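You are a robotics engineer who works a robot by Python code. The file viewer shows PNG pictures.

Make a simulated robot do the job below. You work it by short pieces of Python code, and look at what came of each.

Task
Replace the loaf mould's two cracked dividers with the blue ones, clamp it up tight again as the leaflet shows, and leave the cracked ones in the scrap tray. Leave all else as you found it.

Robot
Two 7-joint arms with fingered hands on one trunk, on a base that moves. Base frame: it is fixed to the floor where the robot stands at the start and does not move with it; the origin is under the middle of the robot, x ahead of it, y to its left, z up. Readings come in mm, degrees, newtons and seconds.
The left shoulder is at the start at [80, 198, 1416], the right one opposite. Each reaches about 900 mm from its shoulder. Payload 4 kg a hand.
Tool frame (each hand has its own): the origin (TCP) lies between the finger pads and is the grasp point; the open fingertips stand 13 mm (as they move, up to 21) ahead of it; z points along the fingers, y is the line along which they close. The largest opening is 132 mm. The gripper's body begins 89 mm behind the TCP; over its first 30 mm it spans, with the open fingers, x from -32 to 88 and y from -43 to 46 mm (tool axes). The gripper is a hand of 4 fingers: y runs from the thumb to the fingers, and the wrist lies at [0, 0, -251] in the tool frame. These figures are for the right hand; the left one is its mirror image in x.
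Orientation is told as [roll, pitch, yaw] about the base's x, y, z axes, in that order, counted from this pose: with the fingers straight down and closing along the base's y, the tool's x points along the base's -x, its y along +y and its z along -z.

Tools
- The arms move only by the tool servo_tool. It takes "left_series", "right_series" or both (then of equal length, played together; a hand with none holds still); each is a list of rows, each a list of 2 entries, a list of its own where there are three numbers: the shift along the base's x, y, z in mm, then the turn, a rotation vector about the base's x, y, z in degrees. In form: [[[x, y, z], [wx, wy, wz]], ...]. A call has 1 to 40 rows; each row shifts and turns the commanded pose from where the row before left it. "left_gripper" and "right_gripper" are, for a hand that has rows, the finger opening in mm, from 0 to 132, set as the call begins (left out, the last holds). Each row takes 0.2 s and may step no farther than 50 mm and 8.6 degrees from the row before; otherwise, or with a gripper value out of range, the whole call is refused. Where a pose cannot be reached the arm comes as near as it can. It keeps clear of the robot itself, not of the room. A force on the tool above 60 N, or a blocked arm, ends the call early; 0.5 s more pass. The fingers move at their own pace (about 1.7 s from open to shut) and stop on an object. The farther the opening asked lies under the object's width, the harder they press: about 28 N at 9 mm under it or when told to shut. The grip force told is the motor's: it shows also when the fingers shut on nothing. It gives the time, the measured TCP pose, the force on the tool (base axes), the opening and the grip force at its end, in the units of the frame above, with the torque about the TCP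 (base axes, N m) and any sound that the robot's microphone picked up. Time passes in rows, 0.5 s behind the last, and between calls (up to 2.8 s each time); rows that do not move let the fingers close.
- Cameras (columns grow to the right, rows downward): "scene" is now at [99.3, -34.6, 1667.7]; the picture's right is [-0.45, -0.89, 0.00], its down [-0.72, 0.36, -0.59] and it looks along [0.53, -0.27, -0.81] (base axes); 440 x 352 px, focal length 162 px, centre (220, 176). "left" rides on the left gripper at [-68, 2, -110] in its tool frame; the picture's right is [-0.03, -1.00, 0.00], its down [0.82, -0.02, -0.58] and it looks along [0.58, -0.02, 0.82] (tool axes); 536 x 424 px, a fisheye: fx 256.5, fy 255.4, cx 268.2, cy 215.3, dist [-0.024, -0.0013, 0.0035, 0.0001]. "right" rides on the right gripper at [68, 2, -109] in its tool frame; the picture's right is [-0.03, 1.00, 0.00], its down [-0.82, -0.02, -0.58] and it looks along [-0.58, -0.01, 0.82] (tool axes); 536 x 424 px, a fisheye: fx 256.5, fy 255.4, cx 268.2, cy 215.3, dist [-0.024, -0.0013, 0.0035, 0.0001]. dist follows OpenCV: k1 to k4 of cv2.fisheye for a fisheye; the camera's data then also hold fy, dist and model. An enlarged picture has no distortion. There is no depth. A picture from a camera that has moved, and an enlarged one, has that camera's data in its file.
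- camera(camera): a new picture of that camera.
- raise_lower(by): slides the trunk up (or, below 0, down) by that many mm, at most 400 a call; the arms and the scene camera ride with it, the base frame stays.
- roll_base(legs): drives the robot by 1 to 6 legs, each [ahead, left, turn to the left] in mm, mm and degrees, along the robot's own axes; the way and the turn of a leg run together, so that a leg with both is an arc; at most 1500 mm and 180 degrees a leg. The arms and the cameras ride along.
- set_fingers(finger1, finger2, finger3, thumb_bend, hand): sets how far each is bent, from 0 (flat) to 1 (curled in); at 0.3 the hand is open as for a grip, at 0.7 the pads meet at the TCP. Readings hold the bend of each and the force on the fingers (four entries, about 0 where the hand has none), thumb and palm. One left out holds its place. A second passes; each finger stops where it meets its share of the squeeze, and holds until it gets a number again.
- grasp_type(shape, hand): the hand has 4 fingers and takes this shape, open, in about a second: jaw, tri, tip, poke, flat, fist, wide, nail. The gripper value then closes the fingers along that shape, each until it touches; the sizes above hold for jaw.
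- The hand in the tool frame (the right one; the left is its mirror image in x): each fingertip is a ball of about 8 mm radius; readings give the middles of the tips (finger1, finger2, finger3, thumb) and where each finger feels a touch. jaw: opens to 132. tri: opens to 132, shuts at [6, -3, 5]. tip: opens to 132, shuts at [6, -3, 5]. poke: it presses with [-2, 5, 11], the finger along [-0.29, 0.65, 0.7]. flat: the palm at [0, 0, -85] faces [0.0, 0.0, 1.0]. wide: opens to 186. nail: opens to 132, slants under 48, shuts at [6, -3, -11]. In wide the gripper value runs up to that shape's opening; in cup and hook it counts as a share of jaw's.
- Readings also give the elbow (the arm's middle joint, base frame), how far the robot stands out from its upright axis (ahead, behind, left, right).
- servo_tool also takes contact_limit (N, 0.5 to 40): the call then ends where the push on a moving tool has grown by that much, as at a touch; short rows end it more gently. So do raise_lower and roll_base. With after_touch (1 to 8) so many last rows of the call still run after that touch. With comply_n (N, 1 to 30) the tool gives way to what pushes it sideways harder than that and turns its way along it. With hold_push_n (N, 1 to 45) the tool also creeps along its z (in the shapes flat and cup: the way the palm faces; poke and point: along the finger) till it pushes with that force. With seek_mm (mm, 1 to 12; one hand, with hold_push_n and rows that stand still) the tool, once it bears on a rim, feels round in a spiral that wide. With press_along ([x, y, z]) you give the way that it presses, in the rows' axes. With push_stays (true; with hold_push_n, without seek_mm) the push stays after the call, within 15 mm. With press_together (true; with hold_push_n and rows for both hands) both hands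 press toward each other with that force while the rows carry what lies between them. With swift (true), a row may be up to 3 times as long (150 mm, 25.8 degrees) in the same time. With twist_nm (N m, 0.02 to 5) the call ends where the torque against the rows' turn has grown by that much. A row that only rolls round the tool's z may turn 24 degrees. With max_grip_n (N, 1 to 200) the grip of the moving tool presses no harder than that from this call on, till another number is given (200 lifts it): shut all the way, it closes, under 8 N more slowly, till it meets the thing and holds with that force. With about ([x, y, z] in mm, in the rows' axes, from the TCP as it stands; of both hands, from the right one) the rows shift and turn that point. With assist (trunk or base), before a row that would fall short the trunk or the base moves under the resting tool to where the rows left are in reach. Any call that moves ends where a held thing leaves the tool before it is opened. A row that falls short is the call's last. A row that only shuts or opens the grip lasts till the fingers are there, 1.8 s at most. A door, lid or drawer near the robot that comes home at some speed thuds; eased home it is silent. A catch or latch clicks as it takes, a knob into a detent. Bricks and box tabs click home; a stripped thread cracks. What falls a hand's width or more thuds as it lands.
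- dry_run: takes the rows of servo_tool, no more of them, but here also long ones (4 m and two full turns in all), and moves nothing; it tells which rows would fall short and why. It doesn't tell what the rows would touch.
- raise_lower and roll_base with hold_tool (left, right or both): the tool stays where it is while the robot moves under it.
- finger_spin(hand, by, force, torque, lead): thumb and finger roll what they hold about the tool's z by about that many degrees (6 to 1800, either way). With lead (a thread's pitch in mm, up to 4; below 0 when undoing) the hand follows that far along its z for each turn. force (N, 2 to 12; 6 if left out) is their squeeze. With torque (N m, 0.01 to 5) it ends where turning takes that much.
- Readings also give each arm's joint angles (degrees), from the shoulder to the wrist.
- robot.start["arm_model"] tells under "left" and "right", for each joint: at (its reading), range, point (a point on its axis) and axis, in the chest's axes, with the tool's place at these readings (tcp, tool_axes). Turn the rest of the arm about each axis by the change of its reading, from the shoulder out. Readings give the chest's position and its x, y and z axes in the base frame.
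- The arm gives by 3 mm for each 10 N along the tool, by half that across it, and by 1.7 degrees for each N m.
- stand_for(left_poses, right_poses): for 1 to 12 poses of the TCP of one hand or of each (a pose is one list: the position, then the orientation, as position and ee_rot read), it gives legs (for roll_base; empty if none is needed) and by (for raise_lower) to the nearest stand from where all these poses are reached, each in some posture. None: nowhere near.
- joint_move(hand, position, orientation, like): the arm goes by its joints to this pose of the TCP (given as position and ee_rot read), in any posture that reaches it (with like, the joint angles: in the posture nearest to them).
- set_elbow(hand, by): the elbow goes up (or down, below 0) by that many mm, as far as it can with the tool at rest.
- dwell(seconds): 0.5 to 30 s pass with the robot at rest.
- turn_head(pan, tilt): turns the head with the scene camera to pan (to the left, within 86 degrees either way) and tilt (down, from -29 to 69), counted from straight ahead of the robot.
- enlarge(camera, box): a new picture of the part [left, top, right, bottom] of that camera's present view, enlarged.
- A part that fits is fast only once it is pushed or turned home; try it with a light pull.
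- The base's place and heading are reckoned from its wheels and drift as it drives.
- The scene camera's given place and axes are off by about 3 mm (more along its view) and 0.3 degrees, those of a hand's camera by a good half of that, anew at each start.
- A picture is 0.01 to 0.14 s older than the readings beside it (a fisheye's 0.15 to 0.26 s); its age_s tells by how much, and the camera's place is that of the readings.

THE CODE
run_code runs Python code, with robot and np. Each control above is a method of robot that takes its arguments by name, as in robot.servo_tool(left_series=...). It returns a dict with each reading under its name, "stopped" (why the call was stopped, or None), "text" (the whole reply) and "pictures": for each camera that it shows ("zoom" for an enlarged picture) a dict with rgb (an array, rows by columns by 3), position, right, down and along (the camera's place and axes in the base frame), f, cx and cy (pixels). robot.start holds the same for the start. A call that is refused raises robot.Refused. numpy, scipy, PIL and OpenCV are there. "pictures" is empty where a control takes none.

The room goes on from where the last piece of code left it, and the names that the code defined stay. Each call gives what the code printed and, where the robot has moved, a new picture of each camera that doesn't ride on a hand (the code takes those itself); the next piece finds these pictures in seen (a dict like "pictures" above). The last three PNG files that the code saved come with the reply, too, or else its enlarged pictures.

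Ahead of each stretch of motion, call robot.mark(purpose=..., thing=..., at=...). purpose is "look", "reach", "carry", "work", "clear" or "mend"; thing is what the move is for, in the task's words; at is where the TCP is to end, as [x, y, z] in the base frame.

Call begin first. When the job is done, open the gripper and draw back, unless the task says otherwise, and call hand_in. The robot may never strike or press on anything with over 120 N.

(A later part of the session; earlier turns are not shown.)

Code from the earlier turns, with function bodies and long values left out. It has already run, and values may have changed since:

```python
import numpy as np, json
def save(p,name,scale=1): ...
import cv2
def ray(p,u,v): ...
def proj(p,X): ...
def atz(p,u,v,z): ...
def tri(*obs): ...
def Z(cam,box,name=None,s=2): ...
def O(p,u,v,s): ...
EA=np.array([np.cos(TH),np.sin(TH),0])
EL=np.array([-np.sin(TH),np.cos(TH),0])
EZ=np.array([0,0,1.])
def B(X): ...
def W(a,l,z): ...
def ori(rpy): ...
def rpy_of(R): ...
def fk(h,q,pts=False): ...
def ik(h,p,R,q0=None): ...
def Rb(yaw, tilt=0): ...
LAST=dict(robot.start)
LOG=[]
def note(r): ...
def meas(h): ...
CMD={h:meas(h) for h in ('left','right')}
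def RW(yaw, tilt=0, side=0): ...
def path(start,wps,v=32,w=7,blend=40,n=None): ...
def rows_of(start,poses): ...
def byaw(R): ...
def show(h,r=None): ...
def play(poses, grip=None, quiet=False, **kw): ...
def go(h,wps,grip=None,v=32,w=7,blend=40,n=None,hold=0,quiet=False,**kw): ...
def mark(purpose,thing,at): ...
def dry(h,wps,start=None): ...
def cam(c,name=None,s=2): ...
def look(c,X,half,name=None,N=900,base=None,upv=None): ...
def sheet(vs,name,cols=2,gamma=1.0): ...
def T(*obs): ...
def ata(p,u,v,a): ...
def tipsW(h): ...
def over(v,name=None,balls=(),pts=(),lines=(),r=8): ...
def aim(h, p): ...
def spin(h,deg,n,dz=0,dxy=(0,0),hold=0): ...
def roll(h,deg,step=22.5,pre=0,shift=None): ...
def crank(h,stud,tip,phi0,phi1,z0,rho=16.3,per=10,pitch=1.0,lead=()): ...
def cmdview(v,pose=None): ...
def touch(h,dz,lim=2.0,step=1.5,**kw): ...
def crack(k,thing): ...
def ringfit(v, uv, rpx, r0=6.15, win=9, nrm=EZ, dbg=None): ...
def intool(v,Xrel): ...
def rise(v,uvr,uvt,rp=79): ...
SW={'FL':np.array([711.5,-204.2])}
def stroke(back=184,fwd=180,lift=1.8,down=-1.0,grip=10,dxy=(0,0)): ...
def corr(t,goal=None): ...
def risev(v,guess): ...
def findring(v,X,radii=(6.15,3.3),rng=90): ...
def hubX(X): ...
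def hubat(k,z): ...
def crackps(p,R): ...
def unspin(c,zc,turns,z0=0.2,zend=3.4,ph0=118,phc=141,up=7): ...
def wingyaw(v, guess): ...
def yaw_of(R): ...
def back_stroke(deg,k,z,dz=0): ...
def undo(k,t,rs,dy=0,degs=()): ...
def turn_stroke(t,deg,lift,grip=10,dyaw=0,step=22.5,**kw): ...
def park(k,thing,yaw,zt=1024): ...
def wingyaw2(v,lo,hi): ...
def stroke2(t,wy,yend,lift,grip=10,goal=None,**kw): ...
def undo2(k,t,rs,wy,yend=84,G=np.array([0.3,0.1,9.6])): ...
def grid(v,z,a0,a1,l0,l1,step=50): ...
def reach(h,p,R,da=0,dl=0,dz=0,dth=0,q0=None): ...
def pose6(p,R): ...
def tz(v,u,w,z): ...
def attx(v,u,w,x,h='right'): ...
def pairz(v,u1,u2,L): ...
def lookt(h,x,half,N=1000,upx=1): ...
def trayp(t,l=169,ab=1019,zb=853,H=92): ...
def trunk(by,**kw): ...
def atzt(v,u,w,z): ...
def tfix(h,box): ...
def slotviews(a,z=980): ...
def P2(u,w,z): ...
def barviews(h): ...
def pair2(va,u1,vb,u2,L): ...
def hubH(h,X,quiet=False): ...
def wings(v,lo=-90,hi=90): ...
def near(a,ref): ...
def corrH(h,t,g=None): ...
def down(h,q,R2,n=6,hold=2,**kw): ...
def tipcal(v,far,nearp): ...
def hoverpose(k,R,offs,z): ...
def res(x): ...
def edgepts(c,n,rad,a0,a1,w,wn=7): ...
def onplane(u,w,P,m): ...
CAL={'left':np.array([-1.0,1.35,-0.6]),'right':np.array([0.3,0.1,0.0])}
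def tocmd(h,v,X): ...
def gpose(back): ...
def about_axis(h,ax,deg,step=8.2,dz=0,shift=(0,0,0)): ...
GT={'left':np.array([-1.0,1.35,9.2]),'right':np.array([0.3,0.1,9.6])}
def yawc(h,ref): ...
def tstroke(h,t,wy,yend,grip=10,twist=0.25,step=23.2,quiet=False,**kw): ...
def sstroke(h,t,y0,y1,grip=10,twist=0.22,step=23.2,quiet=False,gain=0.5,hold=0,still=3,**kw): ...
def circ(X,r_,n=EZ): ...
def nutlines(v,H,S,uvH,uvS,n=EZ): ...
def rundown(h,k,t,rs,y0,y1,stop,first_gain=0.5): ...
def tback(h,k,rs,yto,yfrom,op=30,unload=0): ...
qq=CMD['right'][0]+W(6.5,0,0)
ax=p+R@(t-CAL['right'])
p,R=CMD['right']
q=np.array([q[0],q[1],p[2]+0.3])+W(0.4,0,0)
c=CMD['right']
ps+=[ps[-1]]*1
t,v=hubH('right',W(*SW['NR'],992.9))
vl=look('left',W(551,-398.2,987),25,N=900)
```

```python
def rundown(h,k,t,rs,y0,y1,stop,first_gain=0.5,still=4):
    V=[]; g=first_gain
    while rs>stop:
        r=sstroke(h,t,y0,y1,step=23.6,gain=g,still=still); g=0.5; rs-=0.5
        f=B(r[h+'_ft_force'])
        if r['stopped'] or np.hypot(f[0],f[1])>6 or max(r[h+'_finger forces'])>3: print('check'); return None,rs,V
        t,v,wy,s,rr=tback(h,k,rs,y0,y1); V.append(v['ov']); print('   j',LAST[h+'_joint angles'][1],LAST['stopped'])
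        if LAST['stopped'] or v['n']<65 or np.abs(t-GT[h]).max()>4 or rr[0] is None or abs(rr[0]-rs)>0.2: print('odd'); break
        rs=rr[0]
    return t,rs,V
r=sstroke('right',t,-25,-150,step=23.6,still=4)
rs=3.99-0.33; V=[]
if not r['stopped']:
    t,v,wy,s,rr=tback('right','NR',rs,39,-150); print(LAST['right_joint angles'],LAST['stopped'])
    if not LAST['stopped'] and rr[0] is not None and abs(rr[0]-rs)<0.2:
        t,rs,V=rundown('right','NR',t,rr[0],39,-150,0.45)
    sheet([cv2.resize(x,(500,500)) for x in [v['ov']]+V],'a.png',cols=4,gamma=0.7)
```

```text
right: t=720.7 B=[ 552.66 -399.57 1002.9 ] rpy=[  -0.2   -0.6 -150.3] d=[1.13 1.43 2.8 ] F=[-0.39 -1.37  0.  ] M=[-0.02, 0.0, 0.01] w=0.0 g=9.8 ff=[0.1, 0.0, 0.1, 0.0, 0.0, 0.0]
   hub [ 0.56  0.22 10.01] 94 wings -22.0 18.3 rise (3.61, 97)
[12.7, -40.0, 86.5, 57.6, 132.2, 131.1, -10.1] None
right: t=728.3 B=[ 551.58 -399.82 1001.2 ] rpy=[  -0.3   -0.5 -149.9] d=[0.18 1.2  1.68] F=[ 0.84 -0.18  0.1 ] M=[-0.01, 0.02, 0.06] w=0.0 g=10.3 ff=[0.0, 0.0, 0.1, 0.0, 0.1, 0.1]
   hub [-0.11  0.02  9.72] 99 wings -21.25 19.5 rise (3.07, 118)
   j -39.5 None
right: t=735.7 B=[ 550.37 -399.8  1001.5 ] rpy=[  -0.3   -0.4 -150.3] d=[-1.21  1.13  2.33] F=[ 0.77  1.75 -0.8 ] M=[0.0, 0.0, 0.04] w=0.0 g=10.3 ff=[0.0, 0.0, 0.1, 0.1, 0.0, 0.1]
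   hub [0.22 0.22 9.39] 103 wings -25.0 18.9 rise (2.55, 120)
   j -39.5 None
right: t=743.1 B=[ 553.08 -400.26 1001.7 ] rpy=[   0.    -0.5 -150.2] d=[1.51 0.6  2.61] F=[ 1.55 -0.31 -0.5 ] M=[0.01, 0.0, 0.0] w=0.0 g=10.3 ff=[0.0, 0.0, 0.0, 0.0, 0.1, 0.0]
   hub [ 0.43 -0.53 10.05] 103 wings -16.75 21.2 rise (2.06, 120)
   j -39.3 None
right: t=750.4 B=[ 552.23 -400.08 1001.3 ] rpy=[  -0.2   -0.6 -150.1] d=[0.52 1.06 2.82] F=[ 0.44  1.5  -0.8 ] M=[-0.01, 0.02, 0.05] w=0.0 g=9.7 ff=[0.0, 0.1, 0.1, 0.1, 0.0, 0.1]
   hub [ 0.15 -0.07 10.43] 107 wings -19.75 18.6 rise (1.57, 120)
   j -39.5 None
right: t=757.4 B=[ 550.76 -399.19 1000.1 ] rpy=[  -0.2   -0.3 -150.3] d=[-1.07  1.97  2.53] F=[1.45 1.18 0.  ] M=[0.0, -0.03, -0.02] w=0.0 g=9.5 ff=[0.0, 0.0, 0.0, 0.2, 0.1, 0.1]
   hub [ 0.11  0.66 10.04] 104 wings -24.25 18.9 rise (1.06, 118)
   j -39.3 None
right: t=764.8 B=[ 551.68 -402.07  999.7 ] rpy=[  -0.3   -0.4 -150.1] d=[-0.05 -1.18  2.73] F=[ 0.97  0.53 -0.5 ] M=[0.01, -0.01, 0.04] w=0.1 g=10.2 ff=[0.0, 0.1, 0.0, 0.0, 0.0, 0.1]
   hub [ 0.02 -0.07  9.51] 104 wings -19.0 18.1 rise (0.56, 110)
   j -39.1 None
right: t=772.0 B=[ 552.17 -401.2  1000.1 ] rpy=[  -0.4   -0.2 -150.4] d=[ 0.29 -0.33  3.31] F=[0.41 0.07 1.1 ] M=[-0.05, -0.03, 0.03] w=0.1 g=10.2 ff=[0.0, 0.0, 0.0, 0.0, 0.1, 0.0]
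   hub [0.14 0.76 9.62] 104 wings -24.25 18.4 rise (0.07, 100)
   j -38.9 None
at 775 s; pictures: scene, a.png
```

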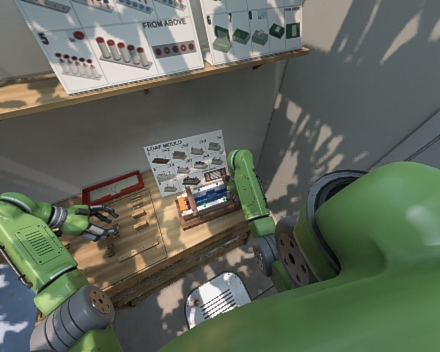

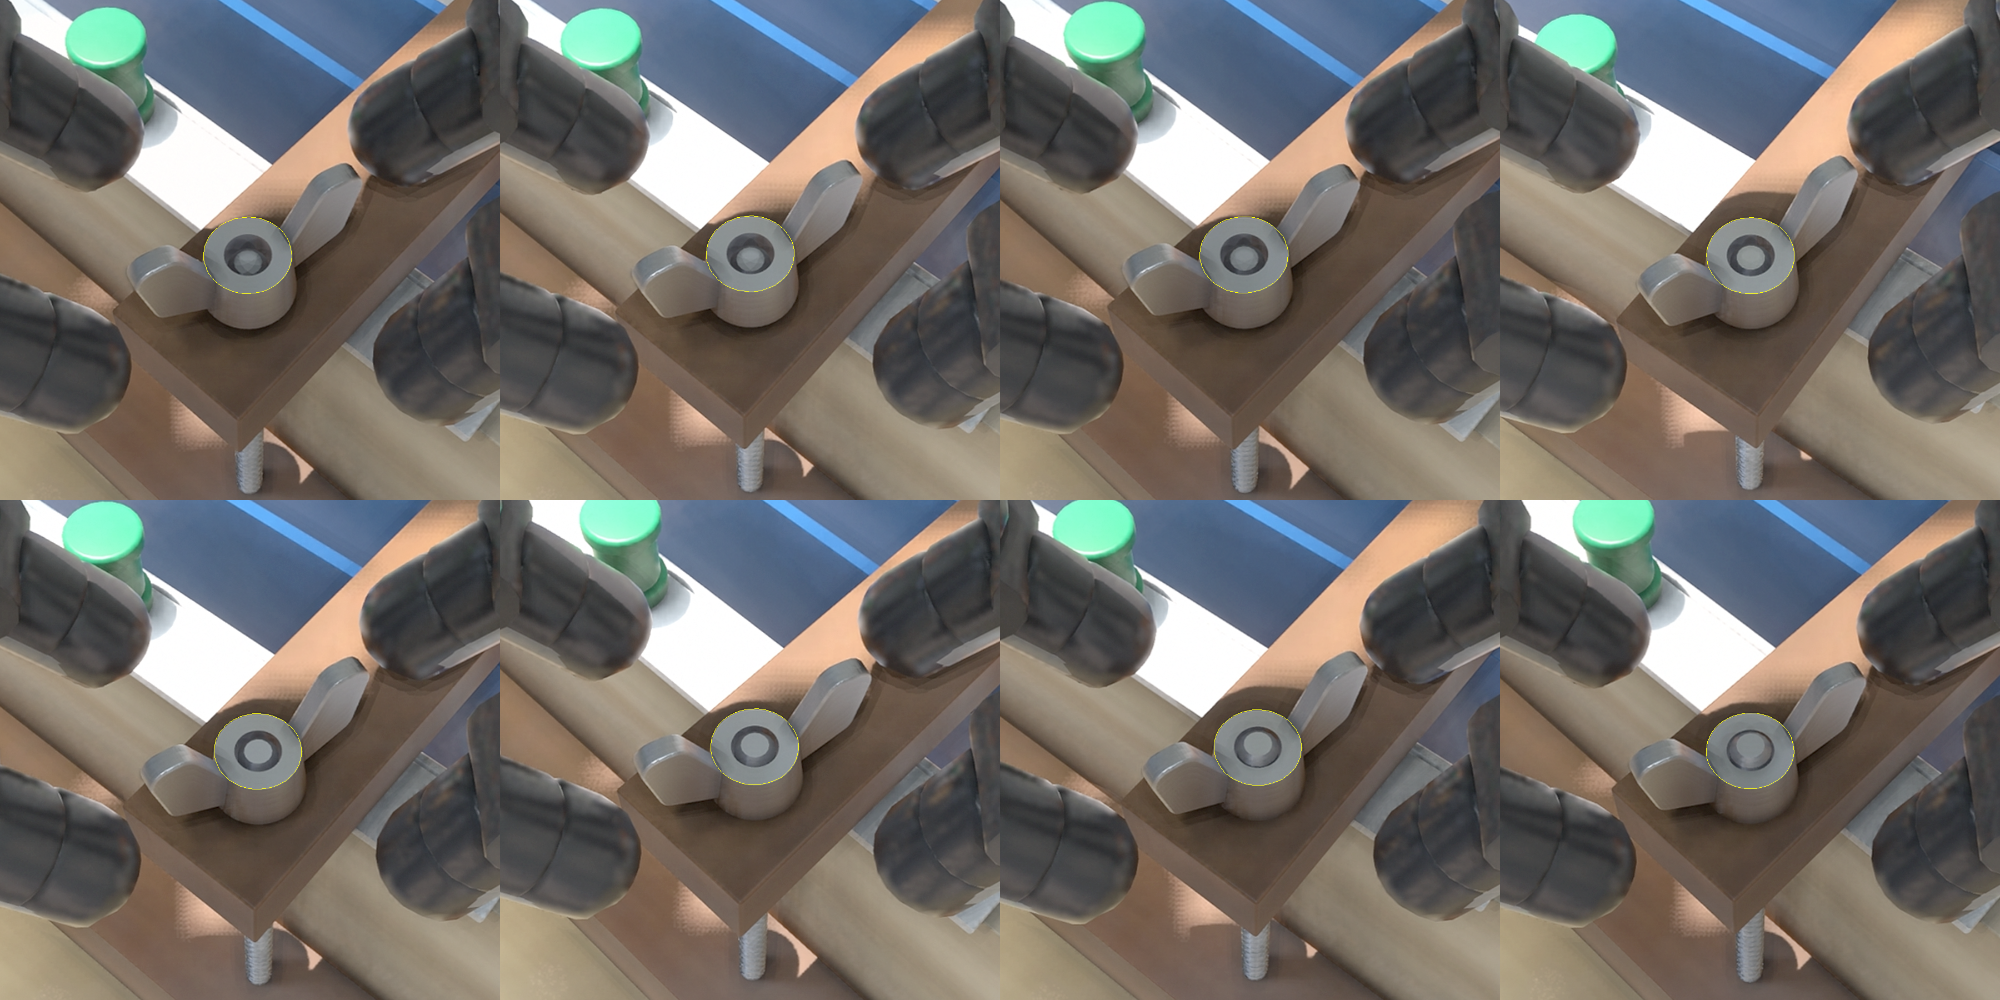

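```python
r=sstroke('right',t,39,-115,step=12,twist=0.24,hold=2,grip=20,still=4); print(B(r.get('right_mean force',r['right_ft_force'])),LAST['right_joint angles'])
vm=lookt('right',(0.3,0,9),30,N=900); sheet([vm],'a.png',cols=1,gamma=0.7)
```

```text
right: t=781.0 B=[ 552.23 -401.06 1000.1 ] rpy=[  -0.3   -0.5 -114.5] d=[ 0.48 -0.5   3.58] F=[ 0.5 -2.4  1.5] M=[-0.03, 0.02, 0.19] w=0.2 g=19.7 ff=[0.0, 0.0, 0.0, 0.0, 0.1, 0.0]
[ 0.01 -1.85  1.42] [12.5, -23.7, 56.1, 82.2, 114.8, 153.6, 126.8]
at 781 s; pictures: scene, a.png
```

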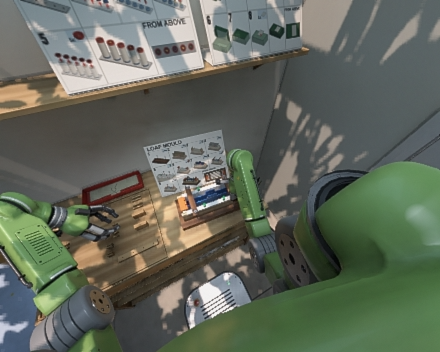

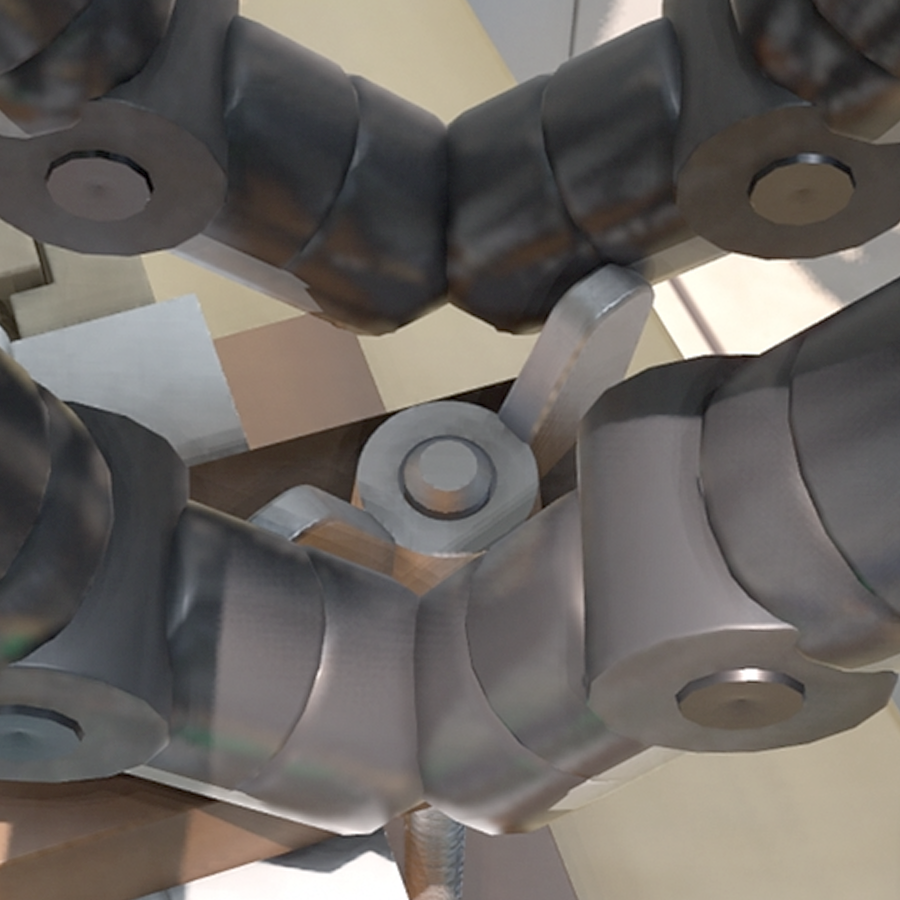

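```python
ps=roll('right',-42,6,shift=(0,-0.4,0)); ps+=[ps[-1]]*2; q=ps[-1][0]
r=play({'right':ps},twist_nm=0.15); print(B(r.get('right_mean force',r['right_ft_force'])),LAST['right_joint angles'])
if r['stopped']: CMD['right']=(q,RW(yaw_of(meas('right')[1])))
vm=lookt('right',(0.3,0,9),30,N=900); vl=look('left',W(620,-405,985),90,N=900); sheet([vm,vl],'a.png',cols=2,gamma=0.7)
```

```text
right: t=783.5 B=[ 552.13 -401.1  1000.3 ] rpy=[   0.1   -0.3 -156.5] d=[ 0.39 -0.14  3.78] F=[-1.34 -1.67  2.1 ] M=[-0.01, 0.03, 0.32] w=0.2 g=20.2 ff=[0.1, 0.0, 0.0, 0.0, 0.0, 0.0]
[-0.99 -1.56  1.96] [12.5, -19.7, 48.7, 87.8, 109.3, 159.8, 163.1]
at 784 s; pictures: scene, a.png
```

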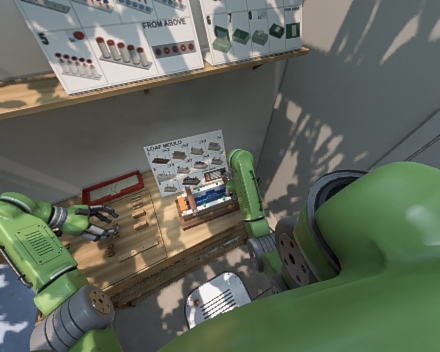

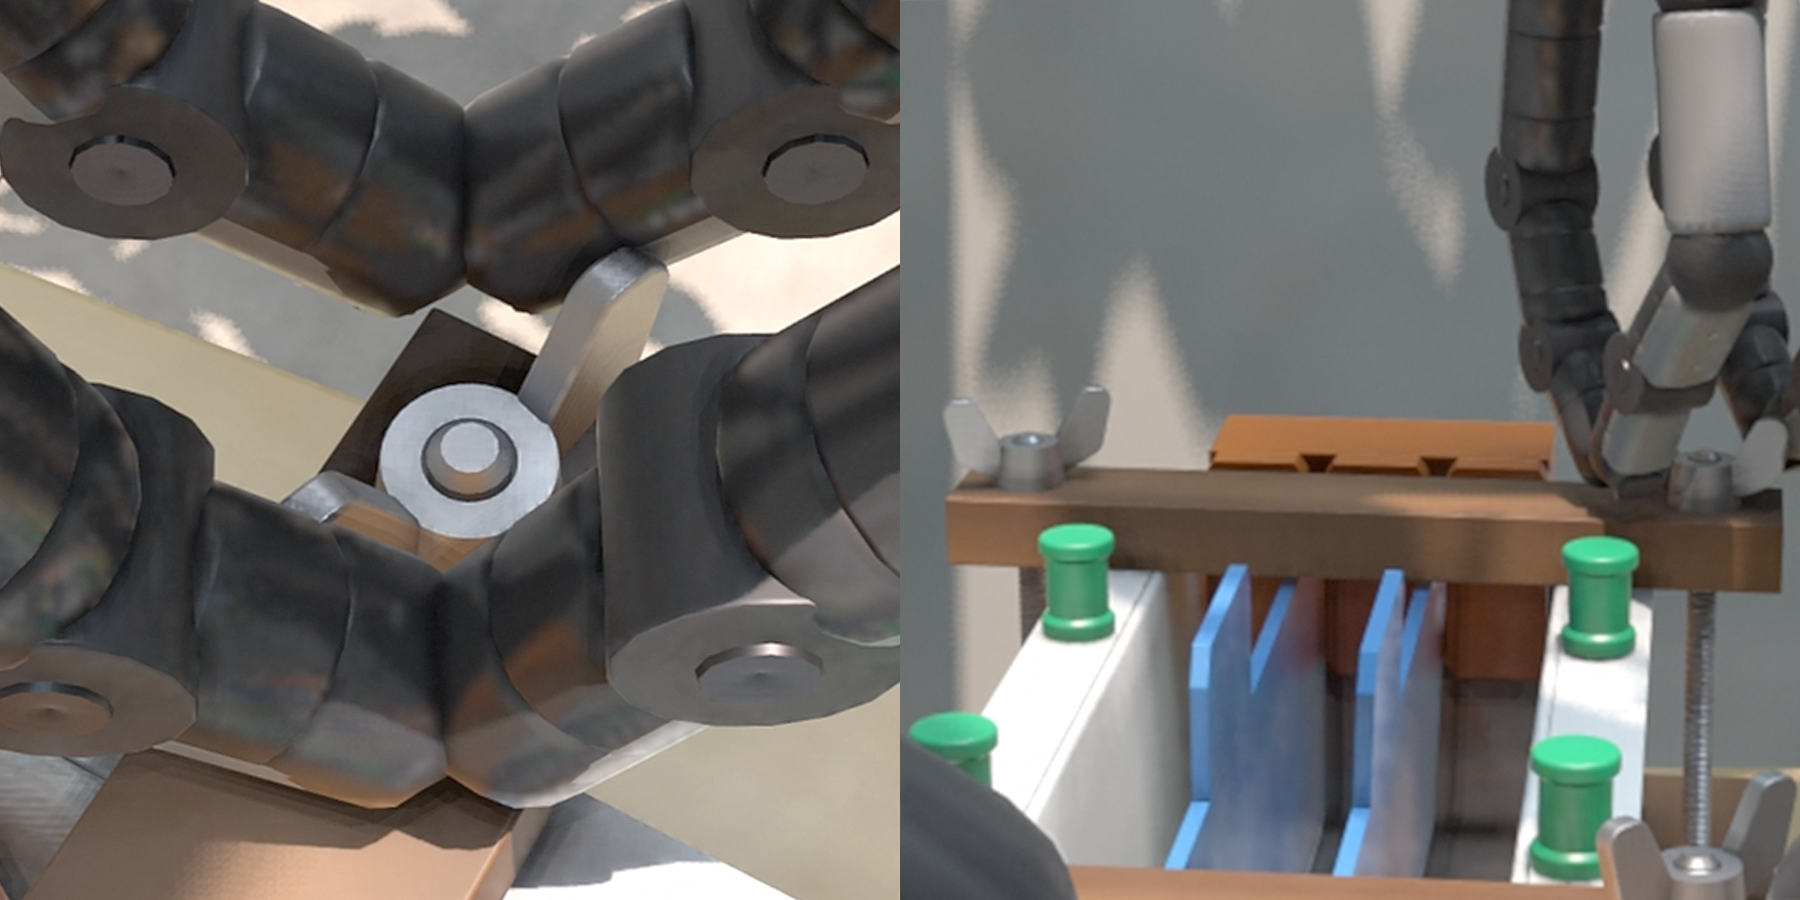

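```python
p,R=CMD['right']; R1=RW(-150); q=W(687.6,-412.6,997.0)
ps=[(p,R1),(p,R1),(p+EZ*8,R1),(p+EZ*21,R1)]
ps+=path(ps[-1],[(p+W(14,-1,28),RW(-135)),(W(620,-407,1026),RW(-30)),(q+W(-3,0,26),RW(78)),(q+EZ*15,RW(87))],v=30,w=21,blend=15); ps+=[ps[-1]]*2
rows=rows_of(CMD['right'],ps); print(len(rows),max(np.linalg.norm(r_[1]) for r_ in rows)); print([B(x[0]).round().tolist() for x in ps])
d=dry('right',ps); print(d)
if d.startswith('every'):
    mark('reach','wing nut on far-right stud',q)
    r=play({'right':ps},{'right':30},swift=True)
    t,v=hubH('right',W(687,-411.5,989)); print(wings(v,-5,45),risev(v,0))
    vl=look('left',W(551,-399,987),25,N=900)
    sheet([v['ov'],vl],'a.png',cols=2,gamma=0.7)
```

```text
20 19.764045171853695
[[552.0, -401.0, 997.0], [552.0, -401.0, 997.0], [552.0, -401.0, 1005.0], [552.0, -401.0, 1018.0], [559.0, -401.0, 1021.0], [570.0, -402.0, 1025.0], [580.0, -403.0, 1025.0], [590.0, -404.0, 1025.0], [600.0, -405.0, 1025.0], [611.0, -406.0, 1026.0], [621.0, -407.0, 1026.0], [633.0, -408.0, 1025.0], [644.0, -409.0, 1025.0], [656.0, -410.0, 1024.0], [668.0, -411.0, 1024.0], [679.0, -412.0, 1023.0], [685.0, -413.0, 1020.0], [688.0, -413.0, 1012.0], [688.0, -413.0, 1012.0], [688.0, -413.0, 1012.0]]
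every row is in reach
right: t=787.7 B=[ 688.89 -412.41 1015.2 ] rpy=[-0.1 -0.1 87. ] d=[1.29 0.19 3.2 ] F=[ 0.65  0.5  -0.1 ] M=[0.02, 0.02, 0.01] w=29.6 g=0.0 ff=[0.1, 0.0, 0.0, 0.0, 0.1, 0.0]
hub in tool [ 1.25  1.32 24.85] inl 108 world [ 685.43 -411.6   988.07]
(20.5, 18.0) (-0.05, 90)
at 788 s; pictures: scene, a.png
```

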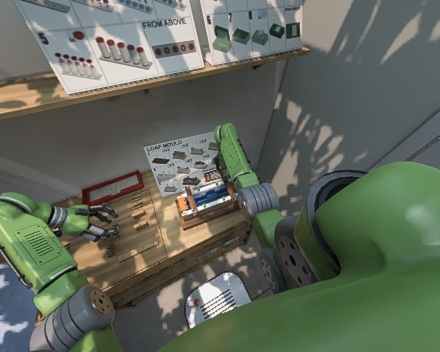

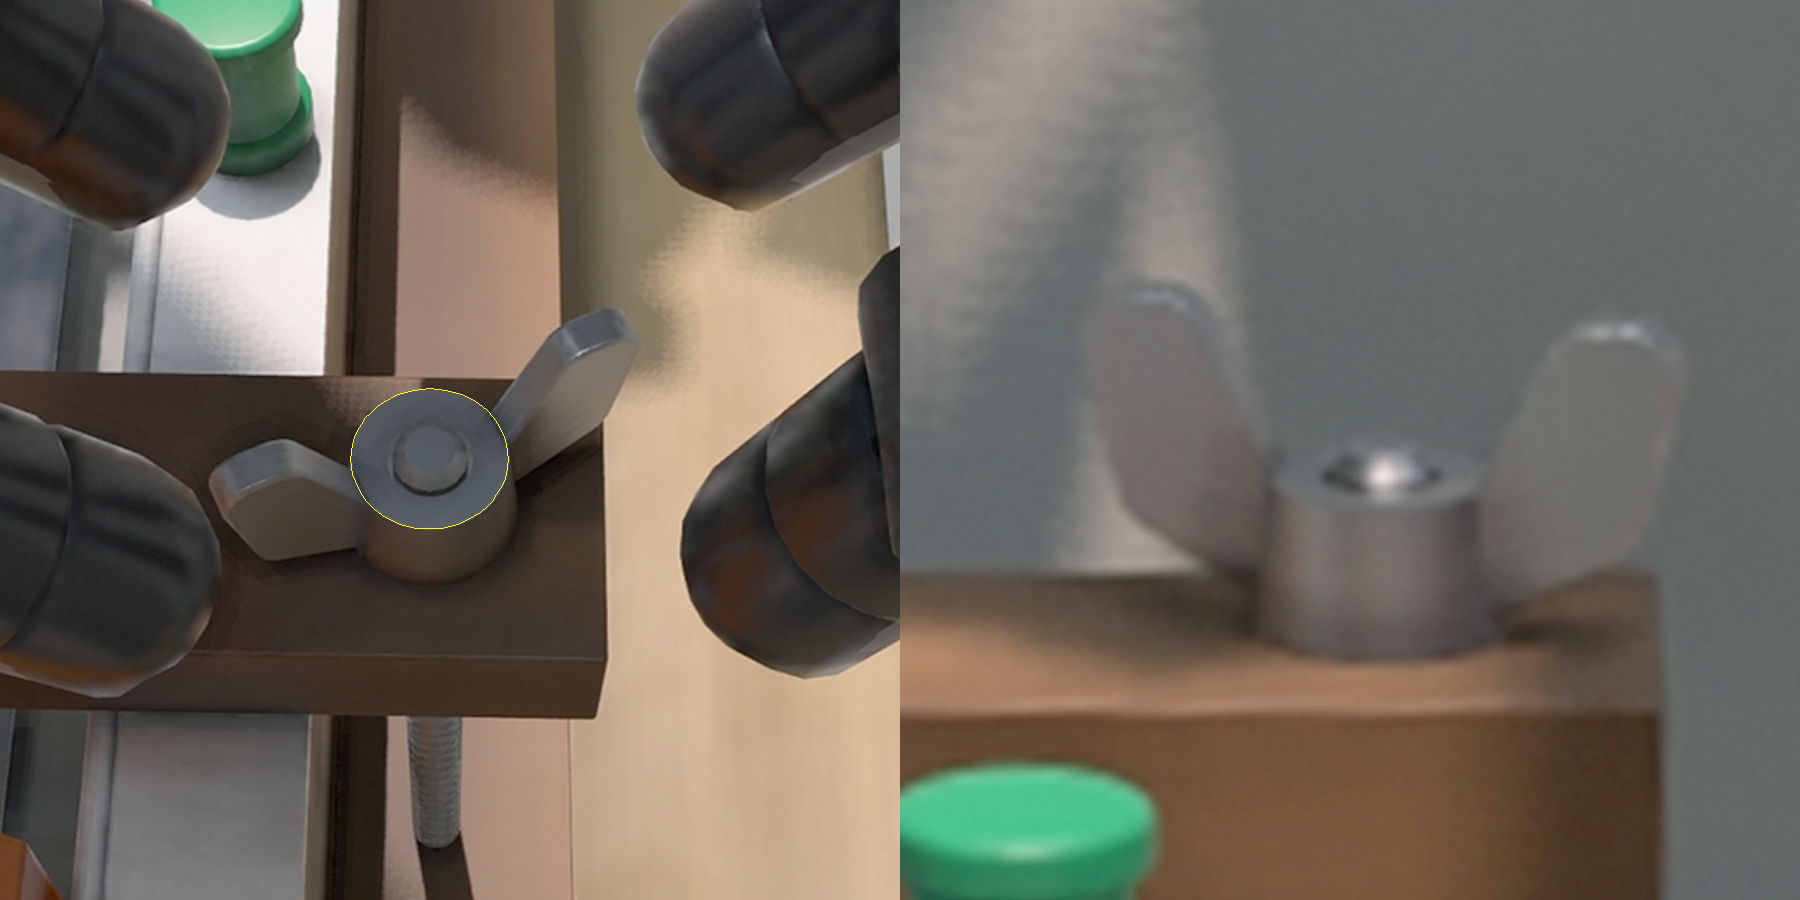

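```python
p,R=CMD['right']; q=p+R@((t-GT['right'])*np.array([0.7,0.7,1]))
ps=[(p+(q-p)*s,RW(87+3*min(1,2*s))) for s in (0.35,0.75,1,1,1)]
c=CMD['right']; CMD['right']=ps[-1]; ps+=roll('right',-142,12); CMD['right']=ps[-1]; ps+=roll('right',-42,6); CMD['right']=c; ps+=[ps[-1]]*2
mark('work','wing nut on far-right stud',q)
r=play({'right':ps},{'right':0},max_grip_n=20,twist_nm=0.33); print(B(r.get('right_mean force',r['right_ft_force'])))
if r['stopped']: CMD['right']=(q,RW(yaw_of(meas('right')[1])))
vm=lookt('right',(0.3,0,9),30,N=900); vl=look('left',W(620,-405,985),90,N=900); sheet([vm,vl],'a.png',cols=2,gamma=0.7)
```

```text
right: t=792.9 B=[ 687.31 -414.3   999.  ] rpy=[ -0.4  -0.4 -93.7] d=[ 0.59 -1.08  2.25] F=[0.18 1.6  0.2 ] M=[0.01, -0.02, 0.29] w=0.1 g=20.3 ff=[0.0, 0.1, 0.1, 0.0, 0.1, 0.0]
[ 0.89  0.9  -0.07]
at 793 s; pictures: scene, a.png
```

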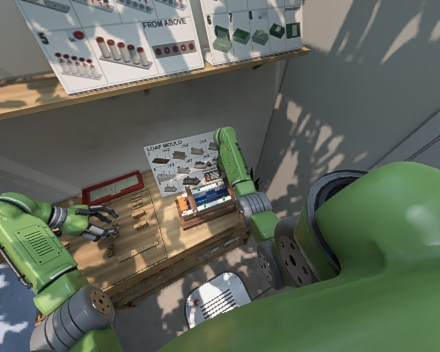

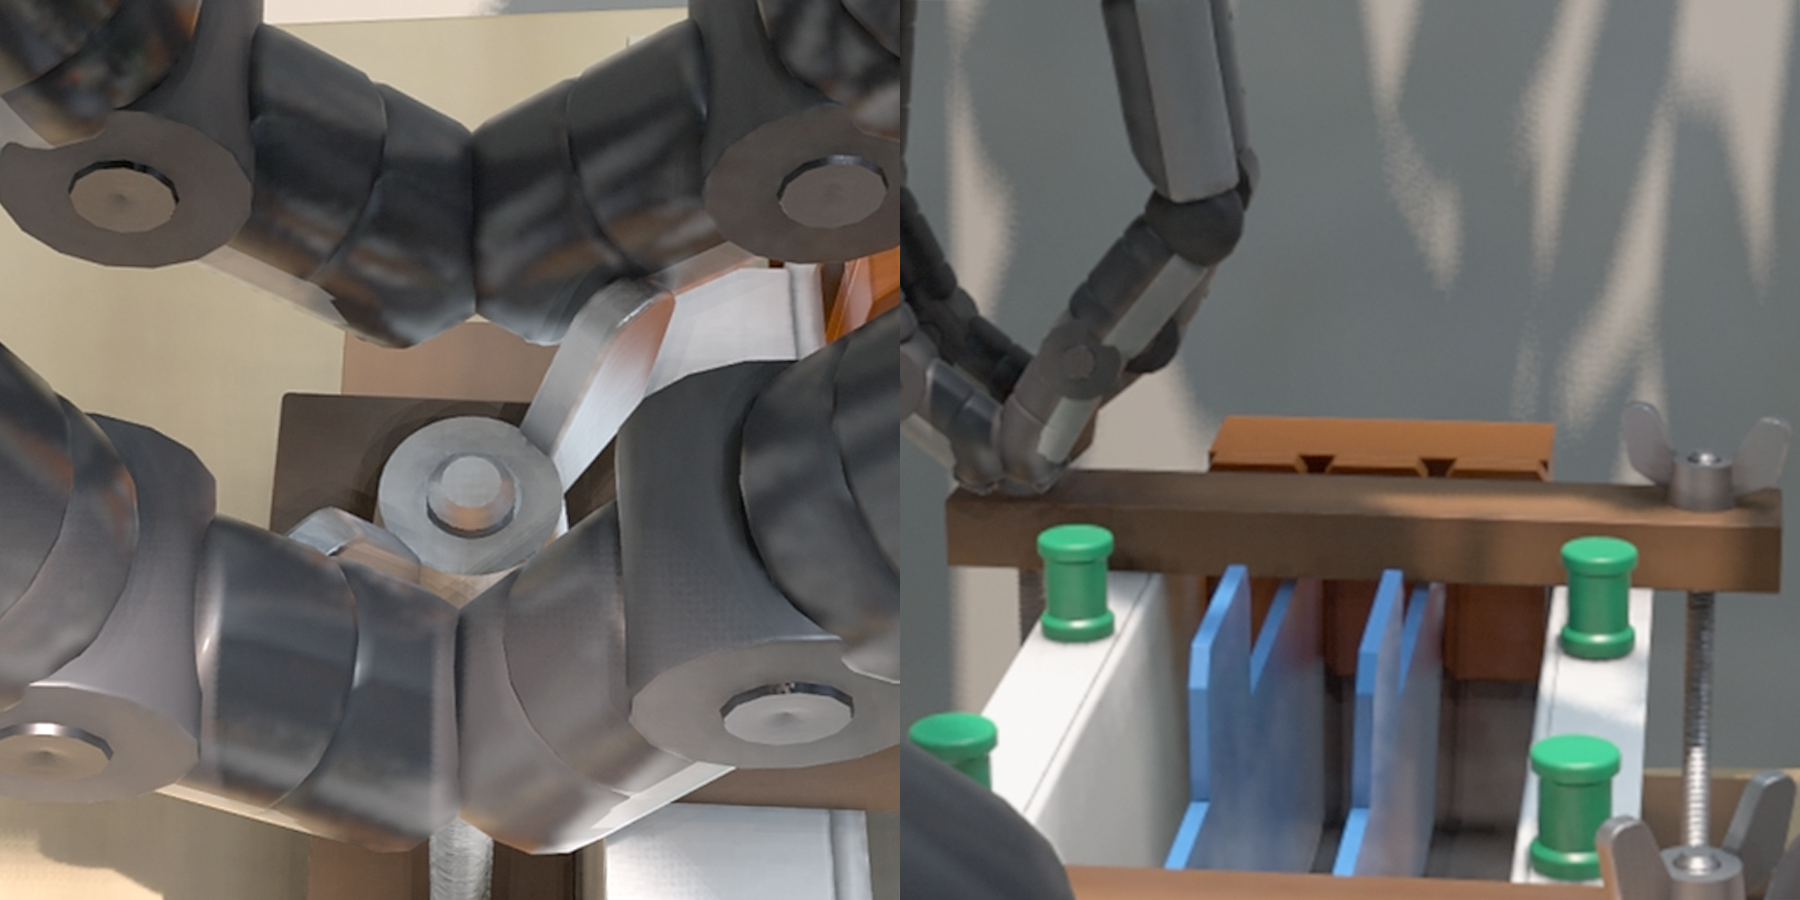

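```python
import re
for r_ in LOG:
    tx=r_['text']
    for w_ in ('crack','click','thud','sound','heard','microphone'):
        if w_ in tx: print(r_['clock'],[l for l in tx.split('\n') if w_ in l][:2]); break
p,R=CMD['right']
for tgt,Rt in ((W(660,-420,1110),RW(-88)),(W(650,-480,1100),RW(-88)),(W(640,-520,1090),RW(-88))):
    print(B(tgt),dry('right',[(p+EZ*30,RW(-88)),(tgt,Rt)]))
```

```text
[ 660. -420. 1110.] every row is in reach
[ 650. -480. 1100.] every row is in reach
[ 640. -520. 1090.] every row is in reach
at 793 s; pictures: scene
```

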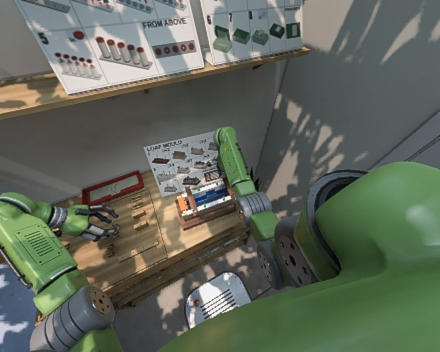

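```python
p,R=CMD['right']; R1=RW(-87); tgt=W(660,-450,1115)
ps=[(p,R1),(p,R1),(p+EZ*8,R1),(p+EZ*22,R1)]
ps+=path(ps[-1],[(p+EZ*50,R1),(tgt,R1)],v=32,blend=20); ps+=[ps[-1]]*2
mark('clear','wing nut on far-right stud',tgt)
r=play({'right':ps},{'right':36})
vs=look('scene',W(630,-305,960),210,N=1400); save(vs,'a.png')
vt_=look('scene',W(720,150,860),330,N=1300); save(vt_,'b.png')
vr=look('right',W(625,-420,985),100,N=900); vl=look('left',W(630,-300,975),115,N=900); sheet([vr,vl],'c.png',gamma=0.8)
```

```text
right: t=795.4 B=[ 660.66 -450.31 1116.4 ] rpy=[ -0.2  -0.3 -87.1] d=[ 0.66 -0.31  1.4 ] F=[-0.41 -0.07 -0.8 ] M=[0.01, 0.02, 0.0] w=35.5 g=0.0 ff=[0.0, 0.1, 0.0, 0.0, 0.0, 0.0]
at 795 s; pictures: scene, a.png, b.png, c.png
```

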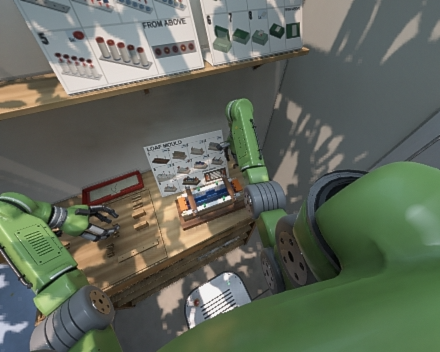

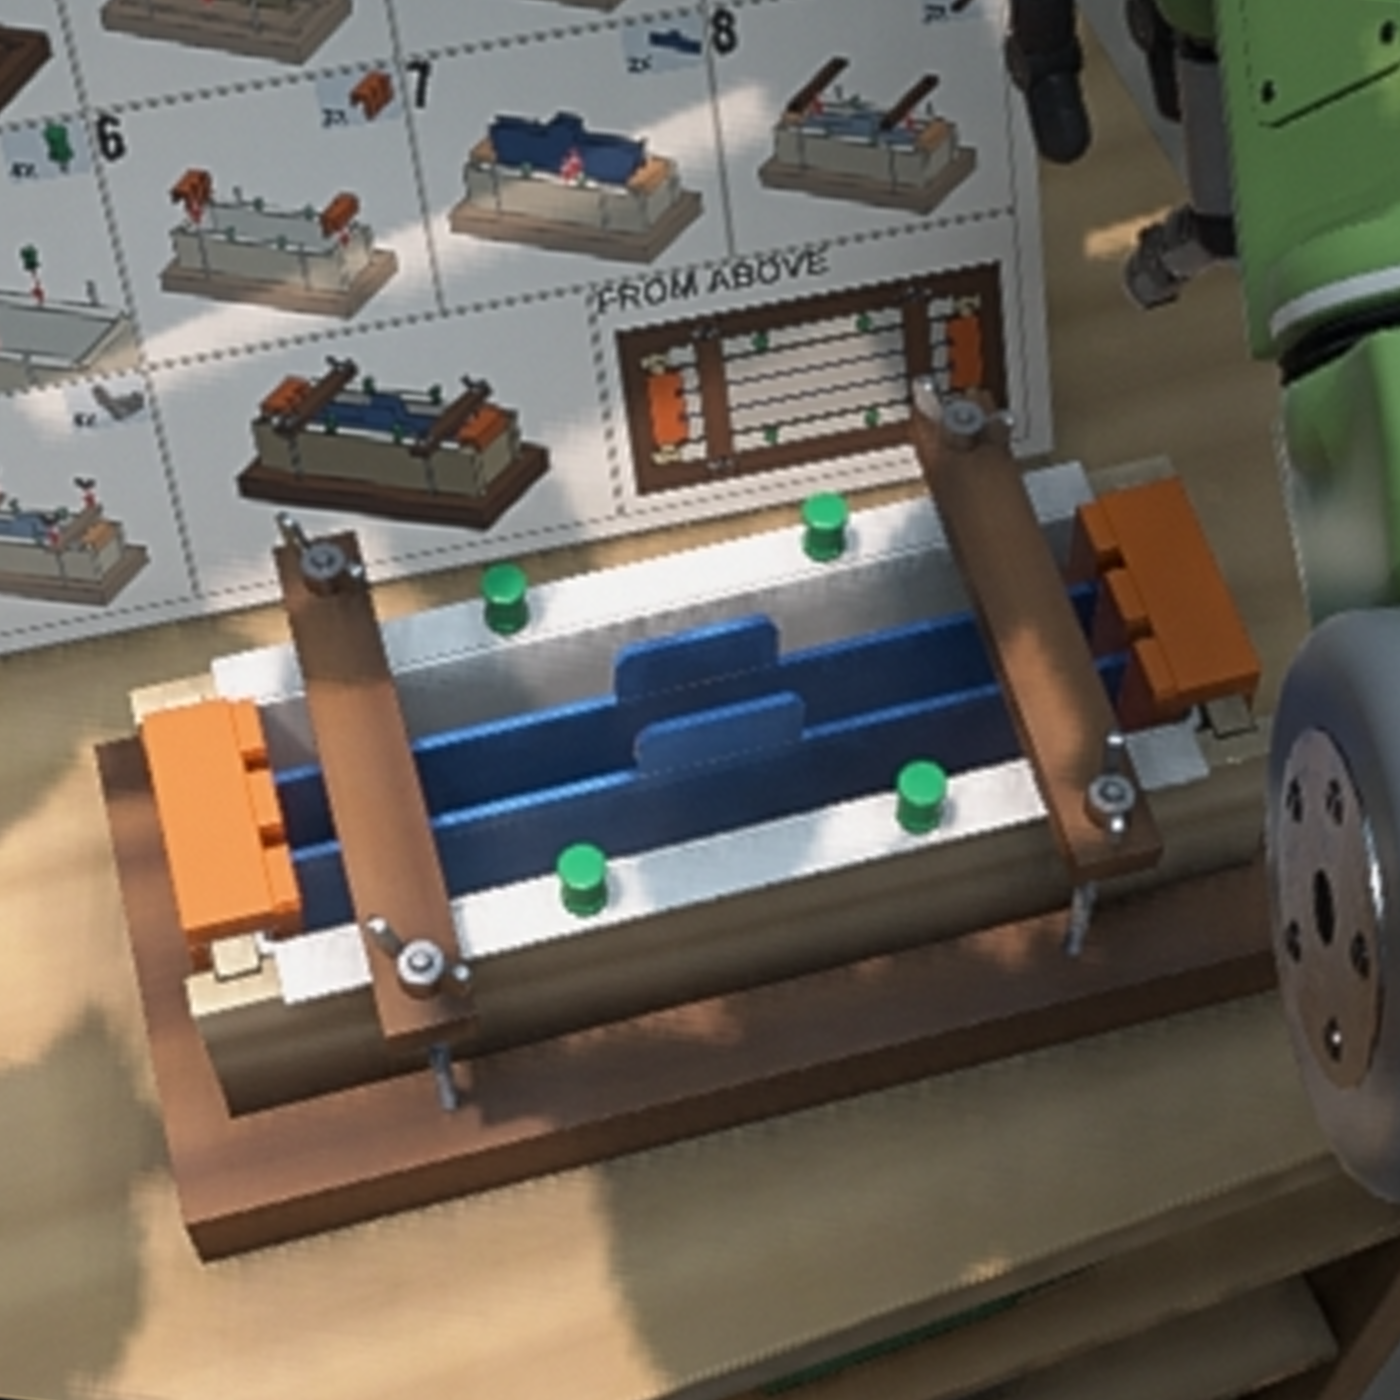

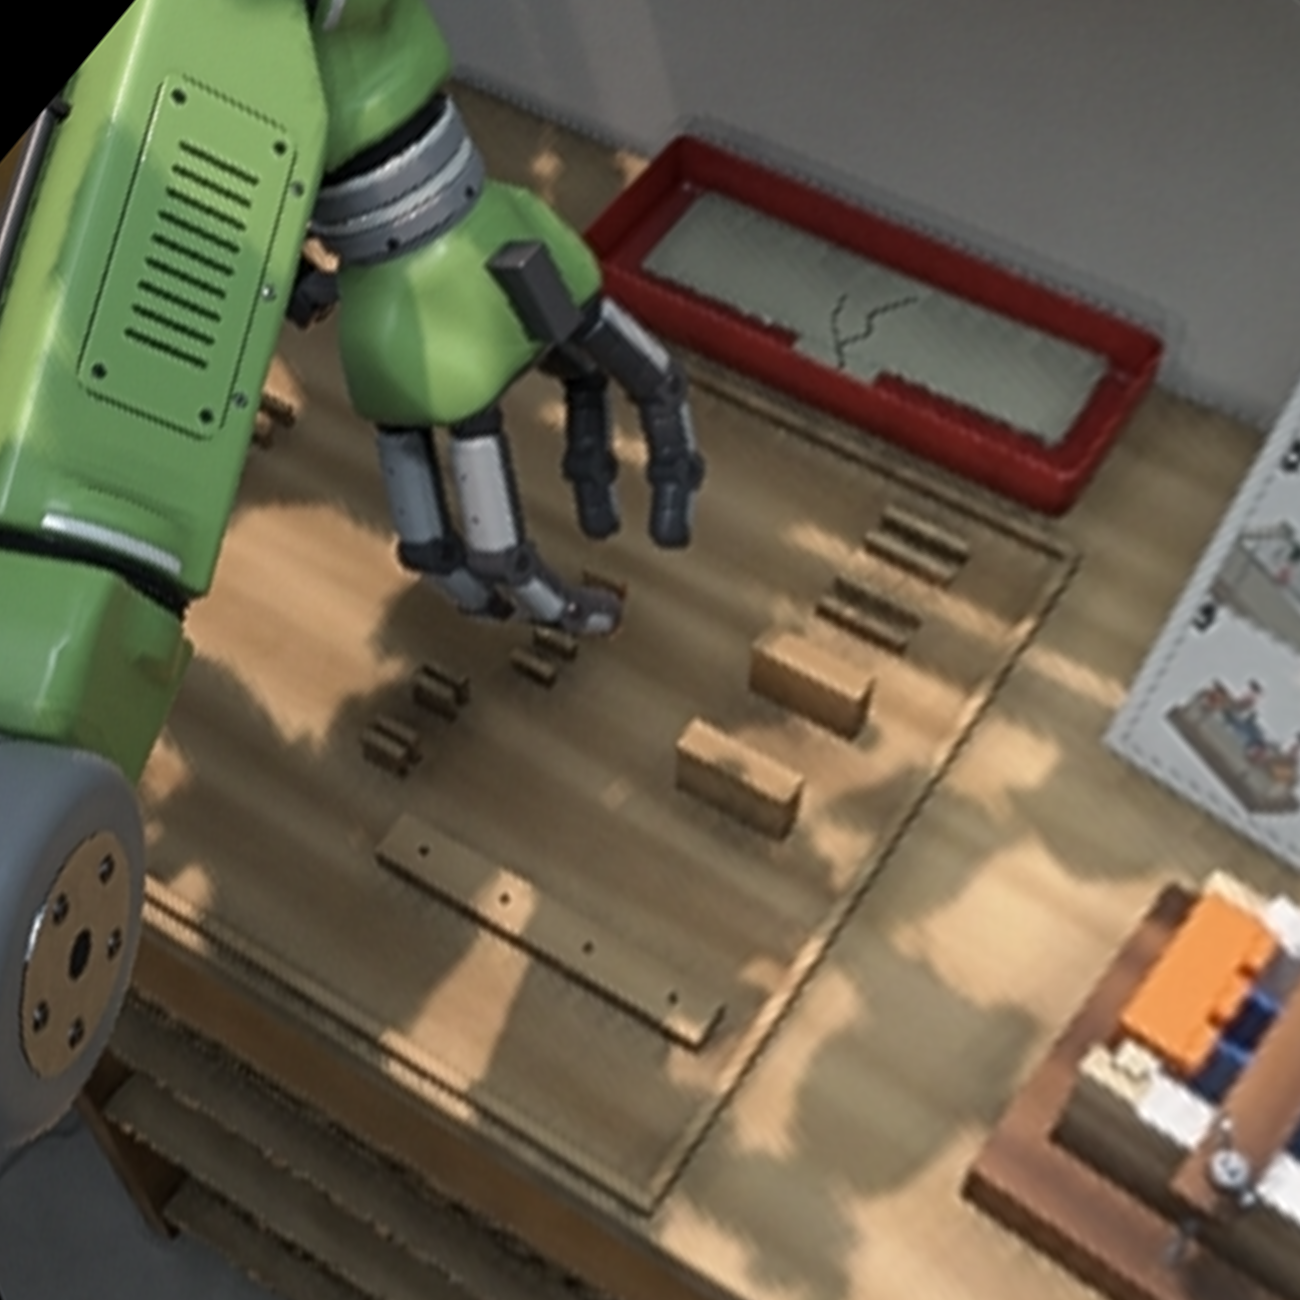

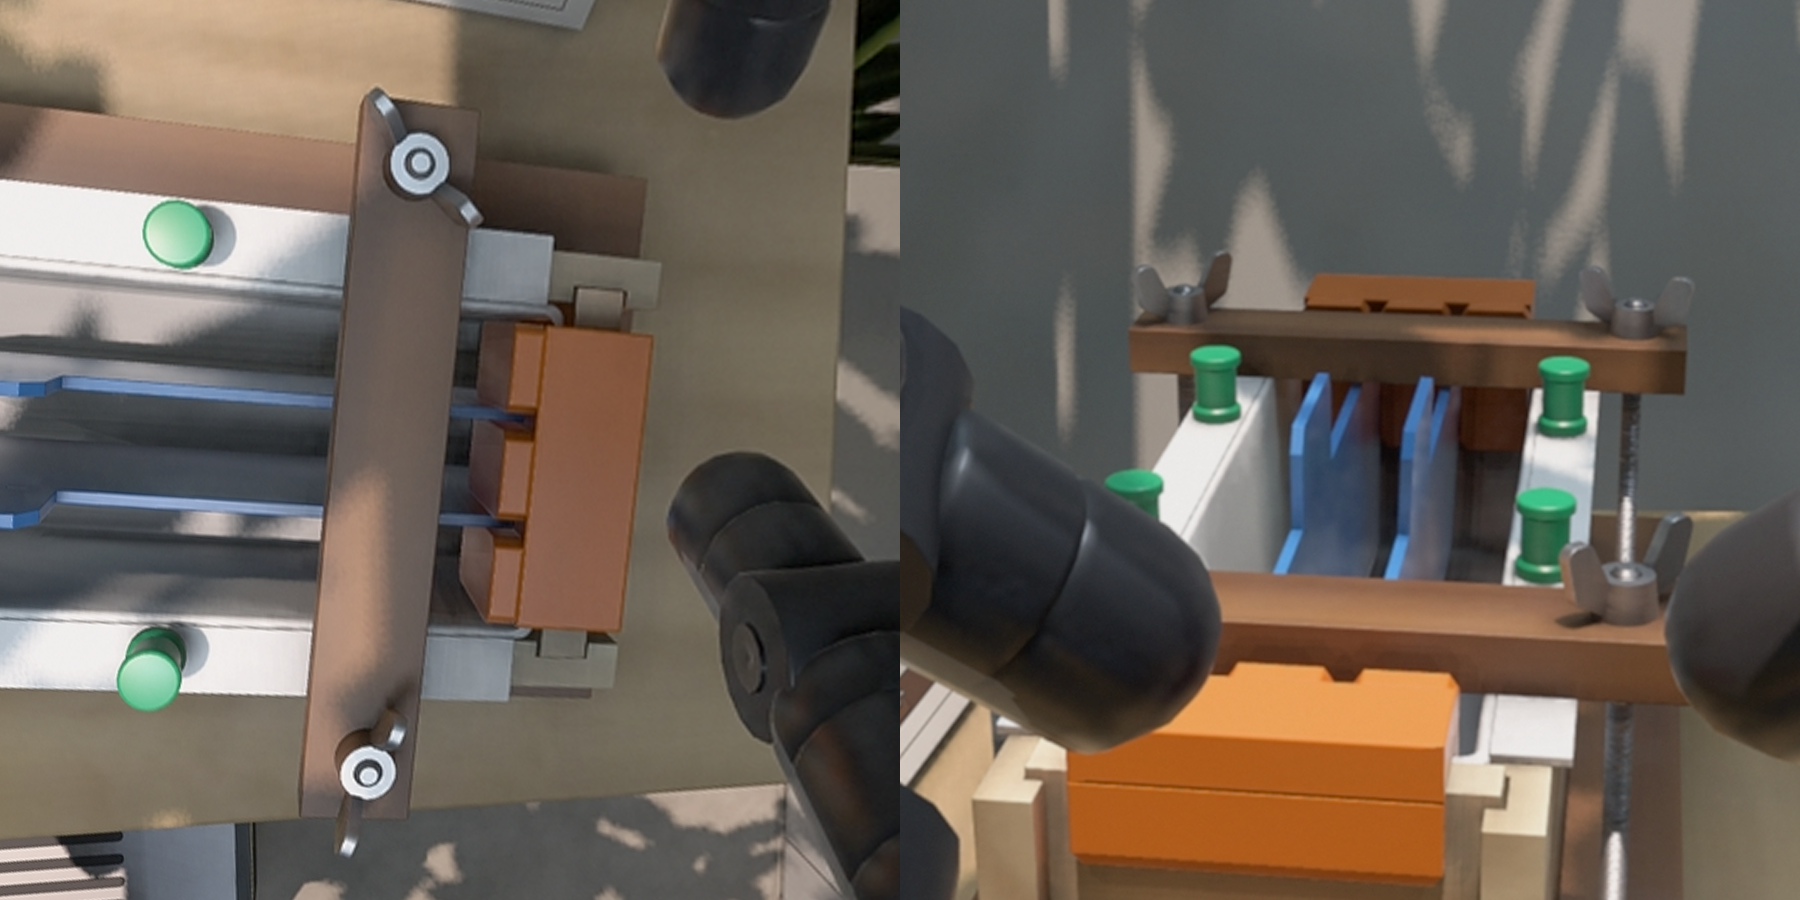

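```python
z=Z('scene',[78,165,148,215]); save(z,'a.png',3)
v0=dict(robot.start['pictures']['scene']); v1=robot.camera(camera='scene')['pictures']['scene']
def top(p,z=852,N=(1300,620)):
    A,L=np.meshgrid(np.linspace(1000,380,N[1]),np.linspace(650,-650,N[0]),indexing='ij')
    X=A[...,None]*EA+L[...,None]*EL+z*EZ-np.array(p['position']); d=X@np.array(p['along'])
    u=p['cx']+p['f']*(X@np.array(p['right']))/d; w=p['cy']+p['f']*(X@np.array(p['down']))/d
    return cv2.remap(np.asarray(p['rgb']).astype(np.uint8),u.astype(np.float32),w.astype(np.float32),cv2.INTER_CUBIC)
sheet([top(v0),top(v1)],'b.png',cols=1)
```

```text
at 795 s; pictures: a.png, b.png
```

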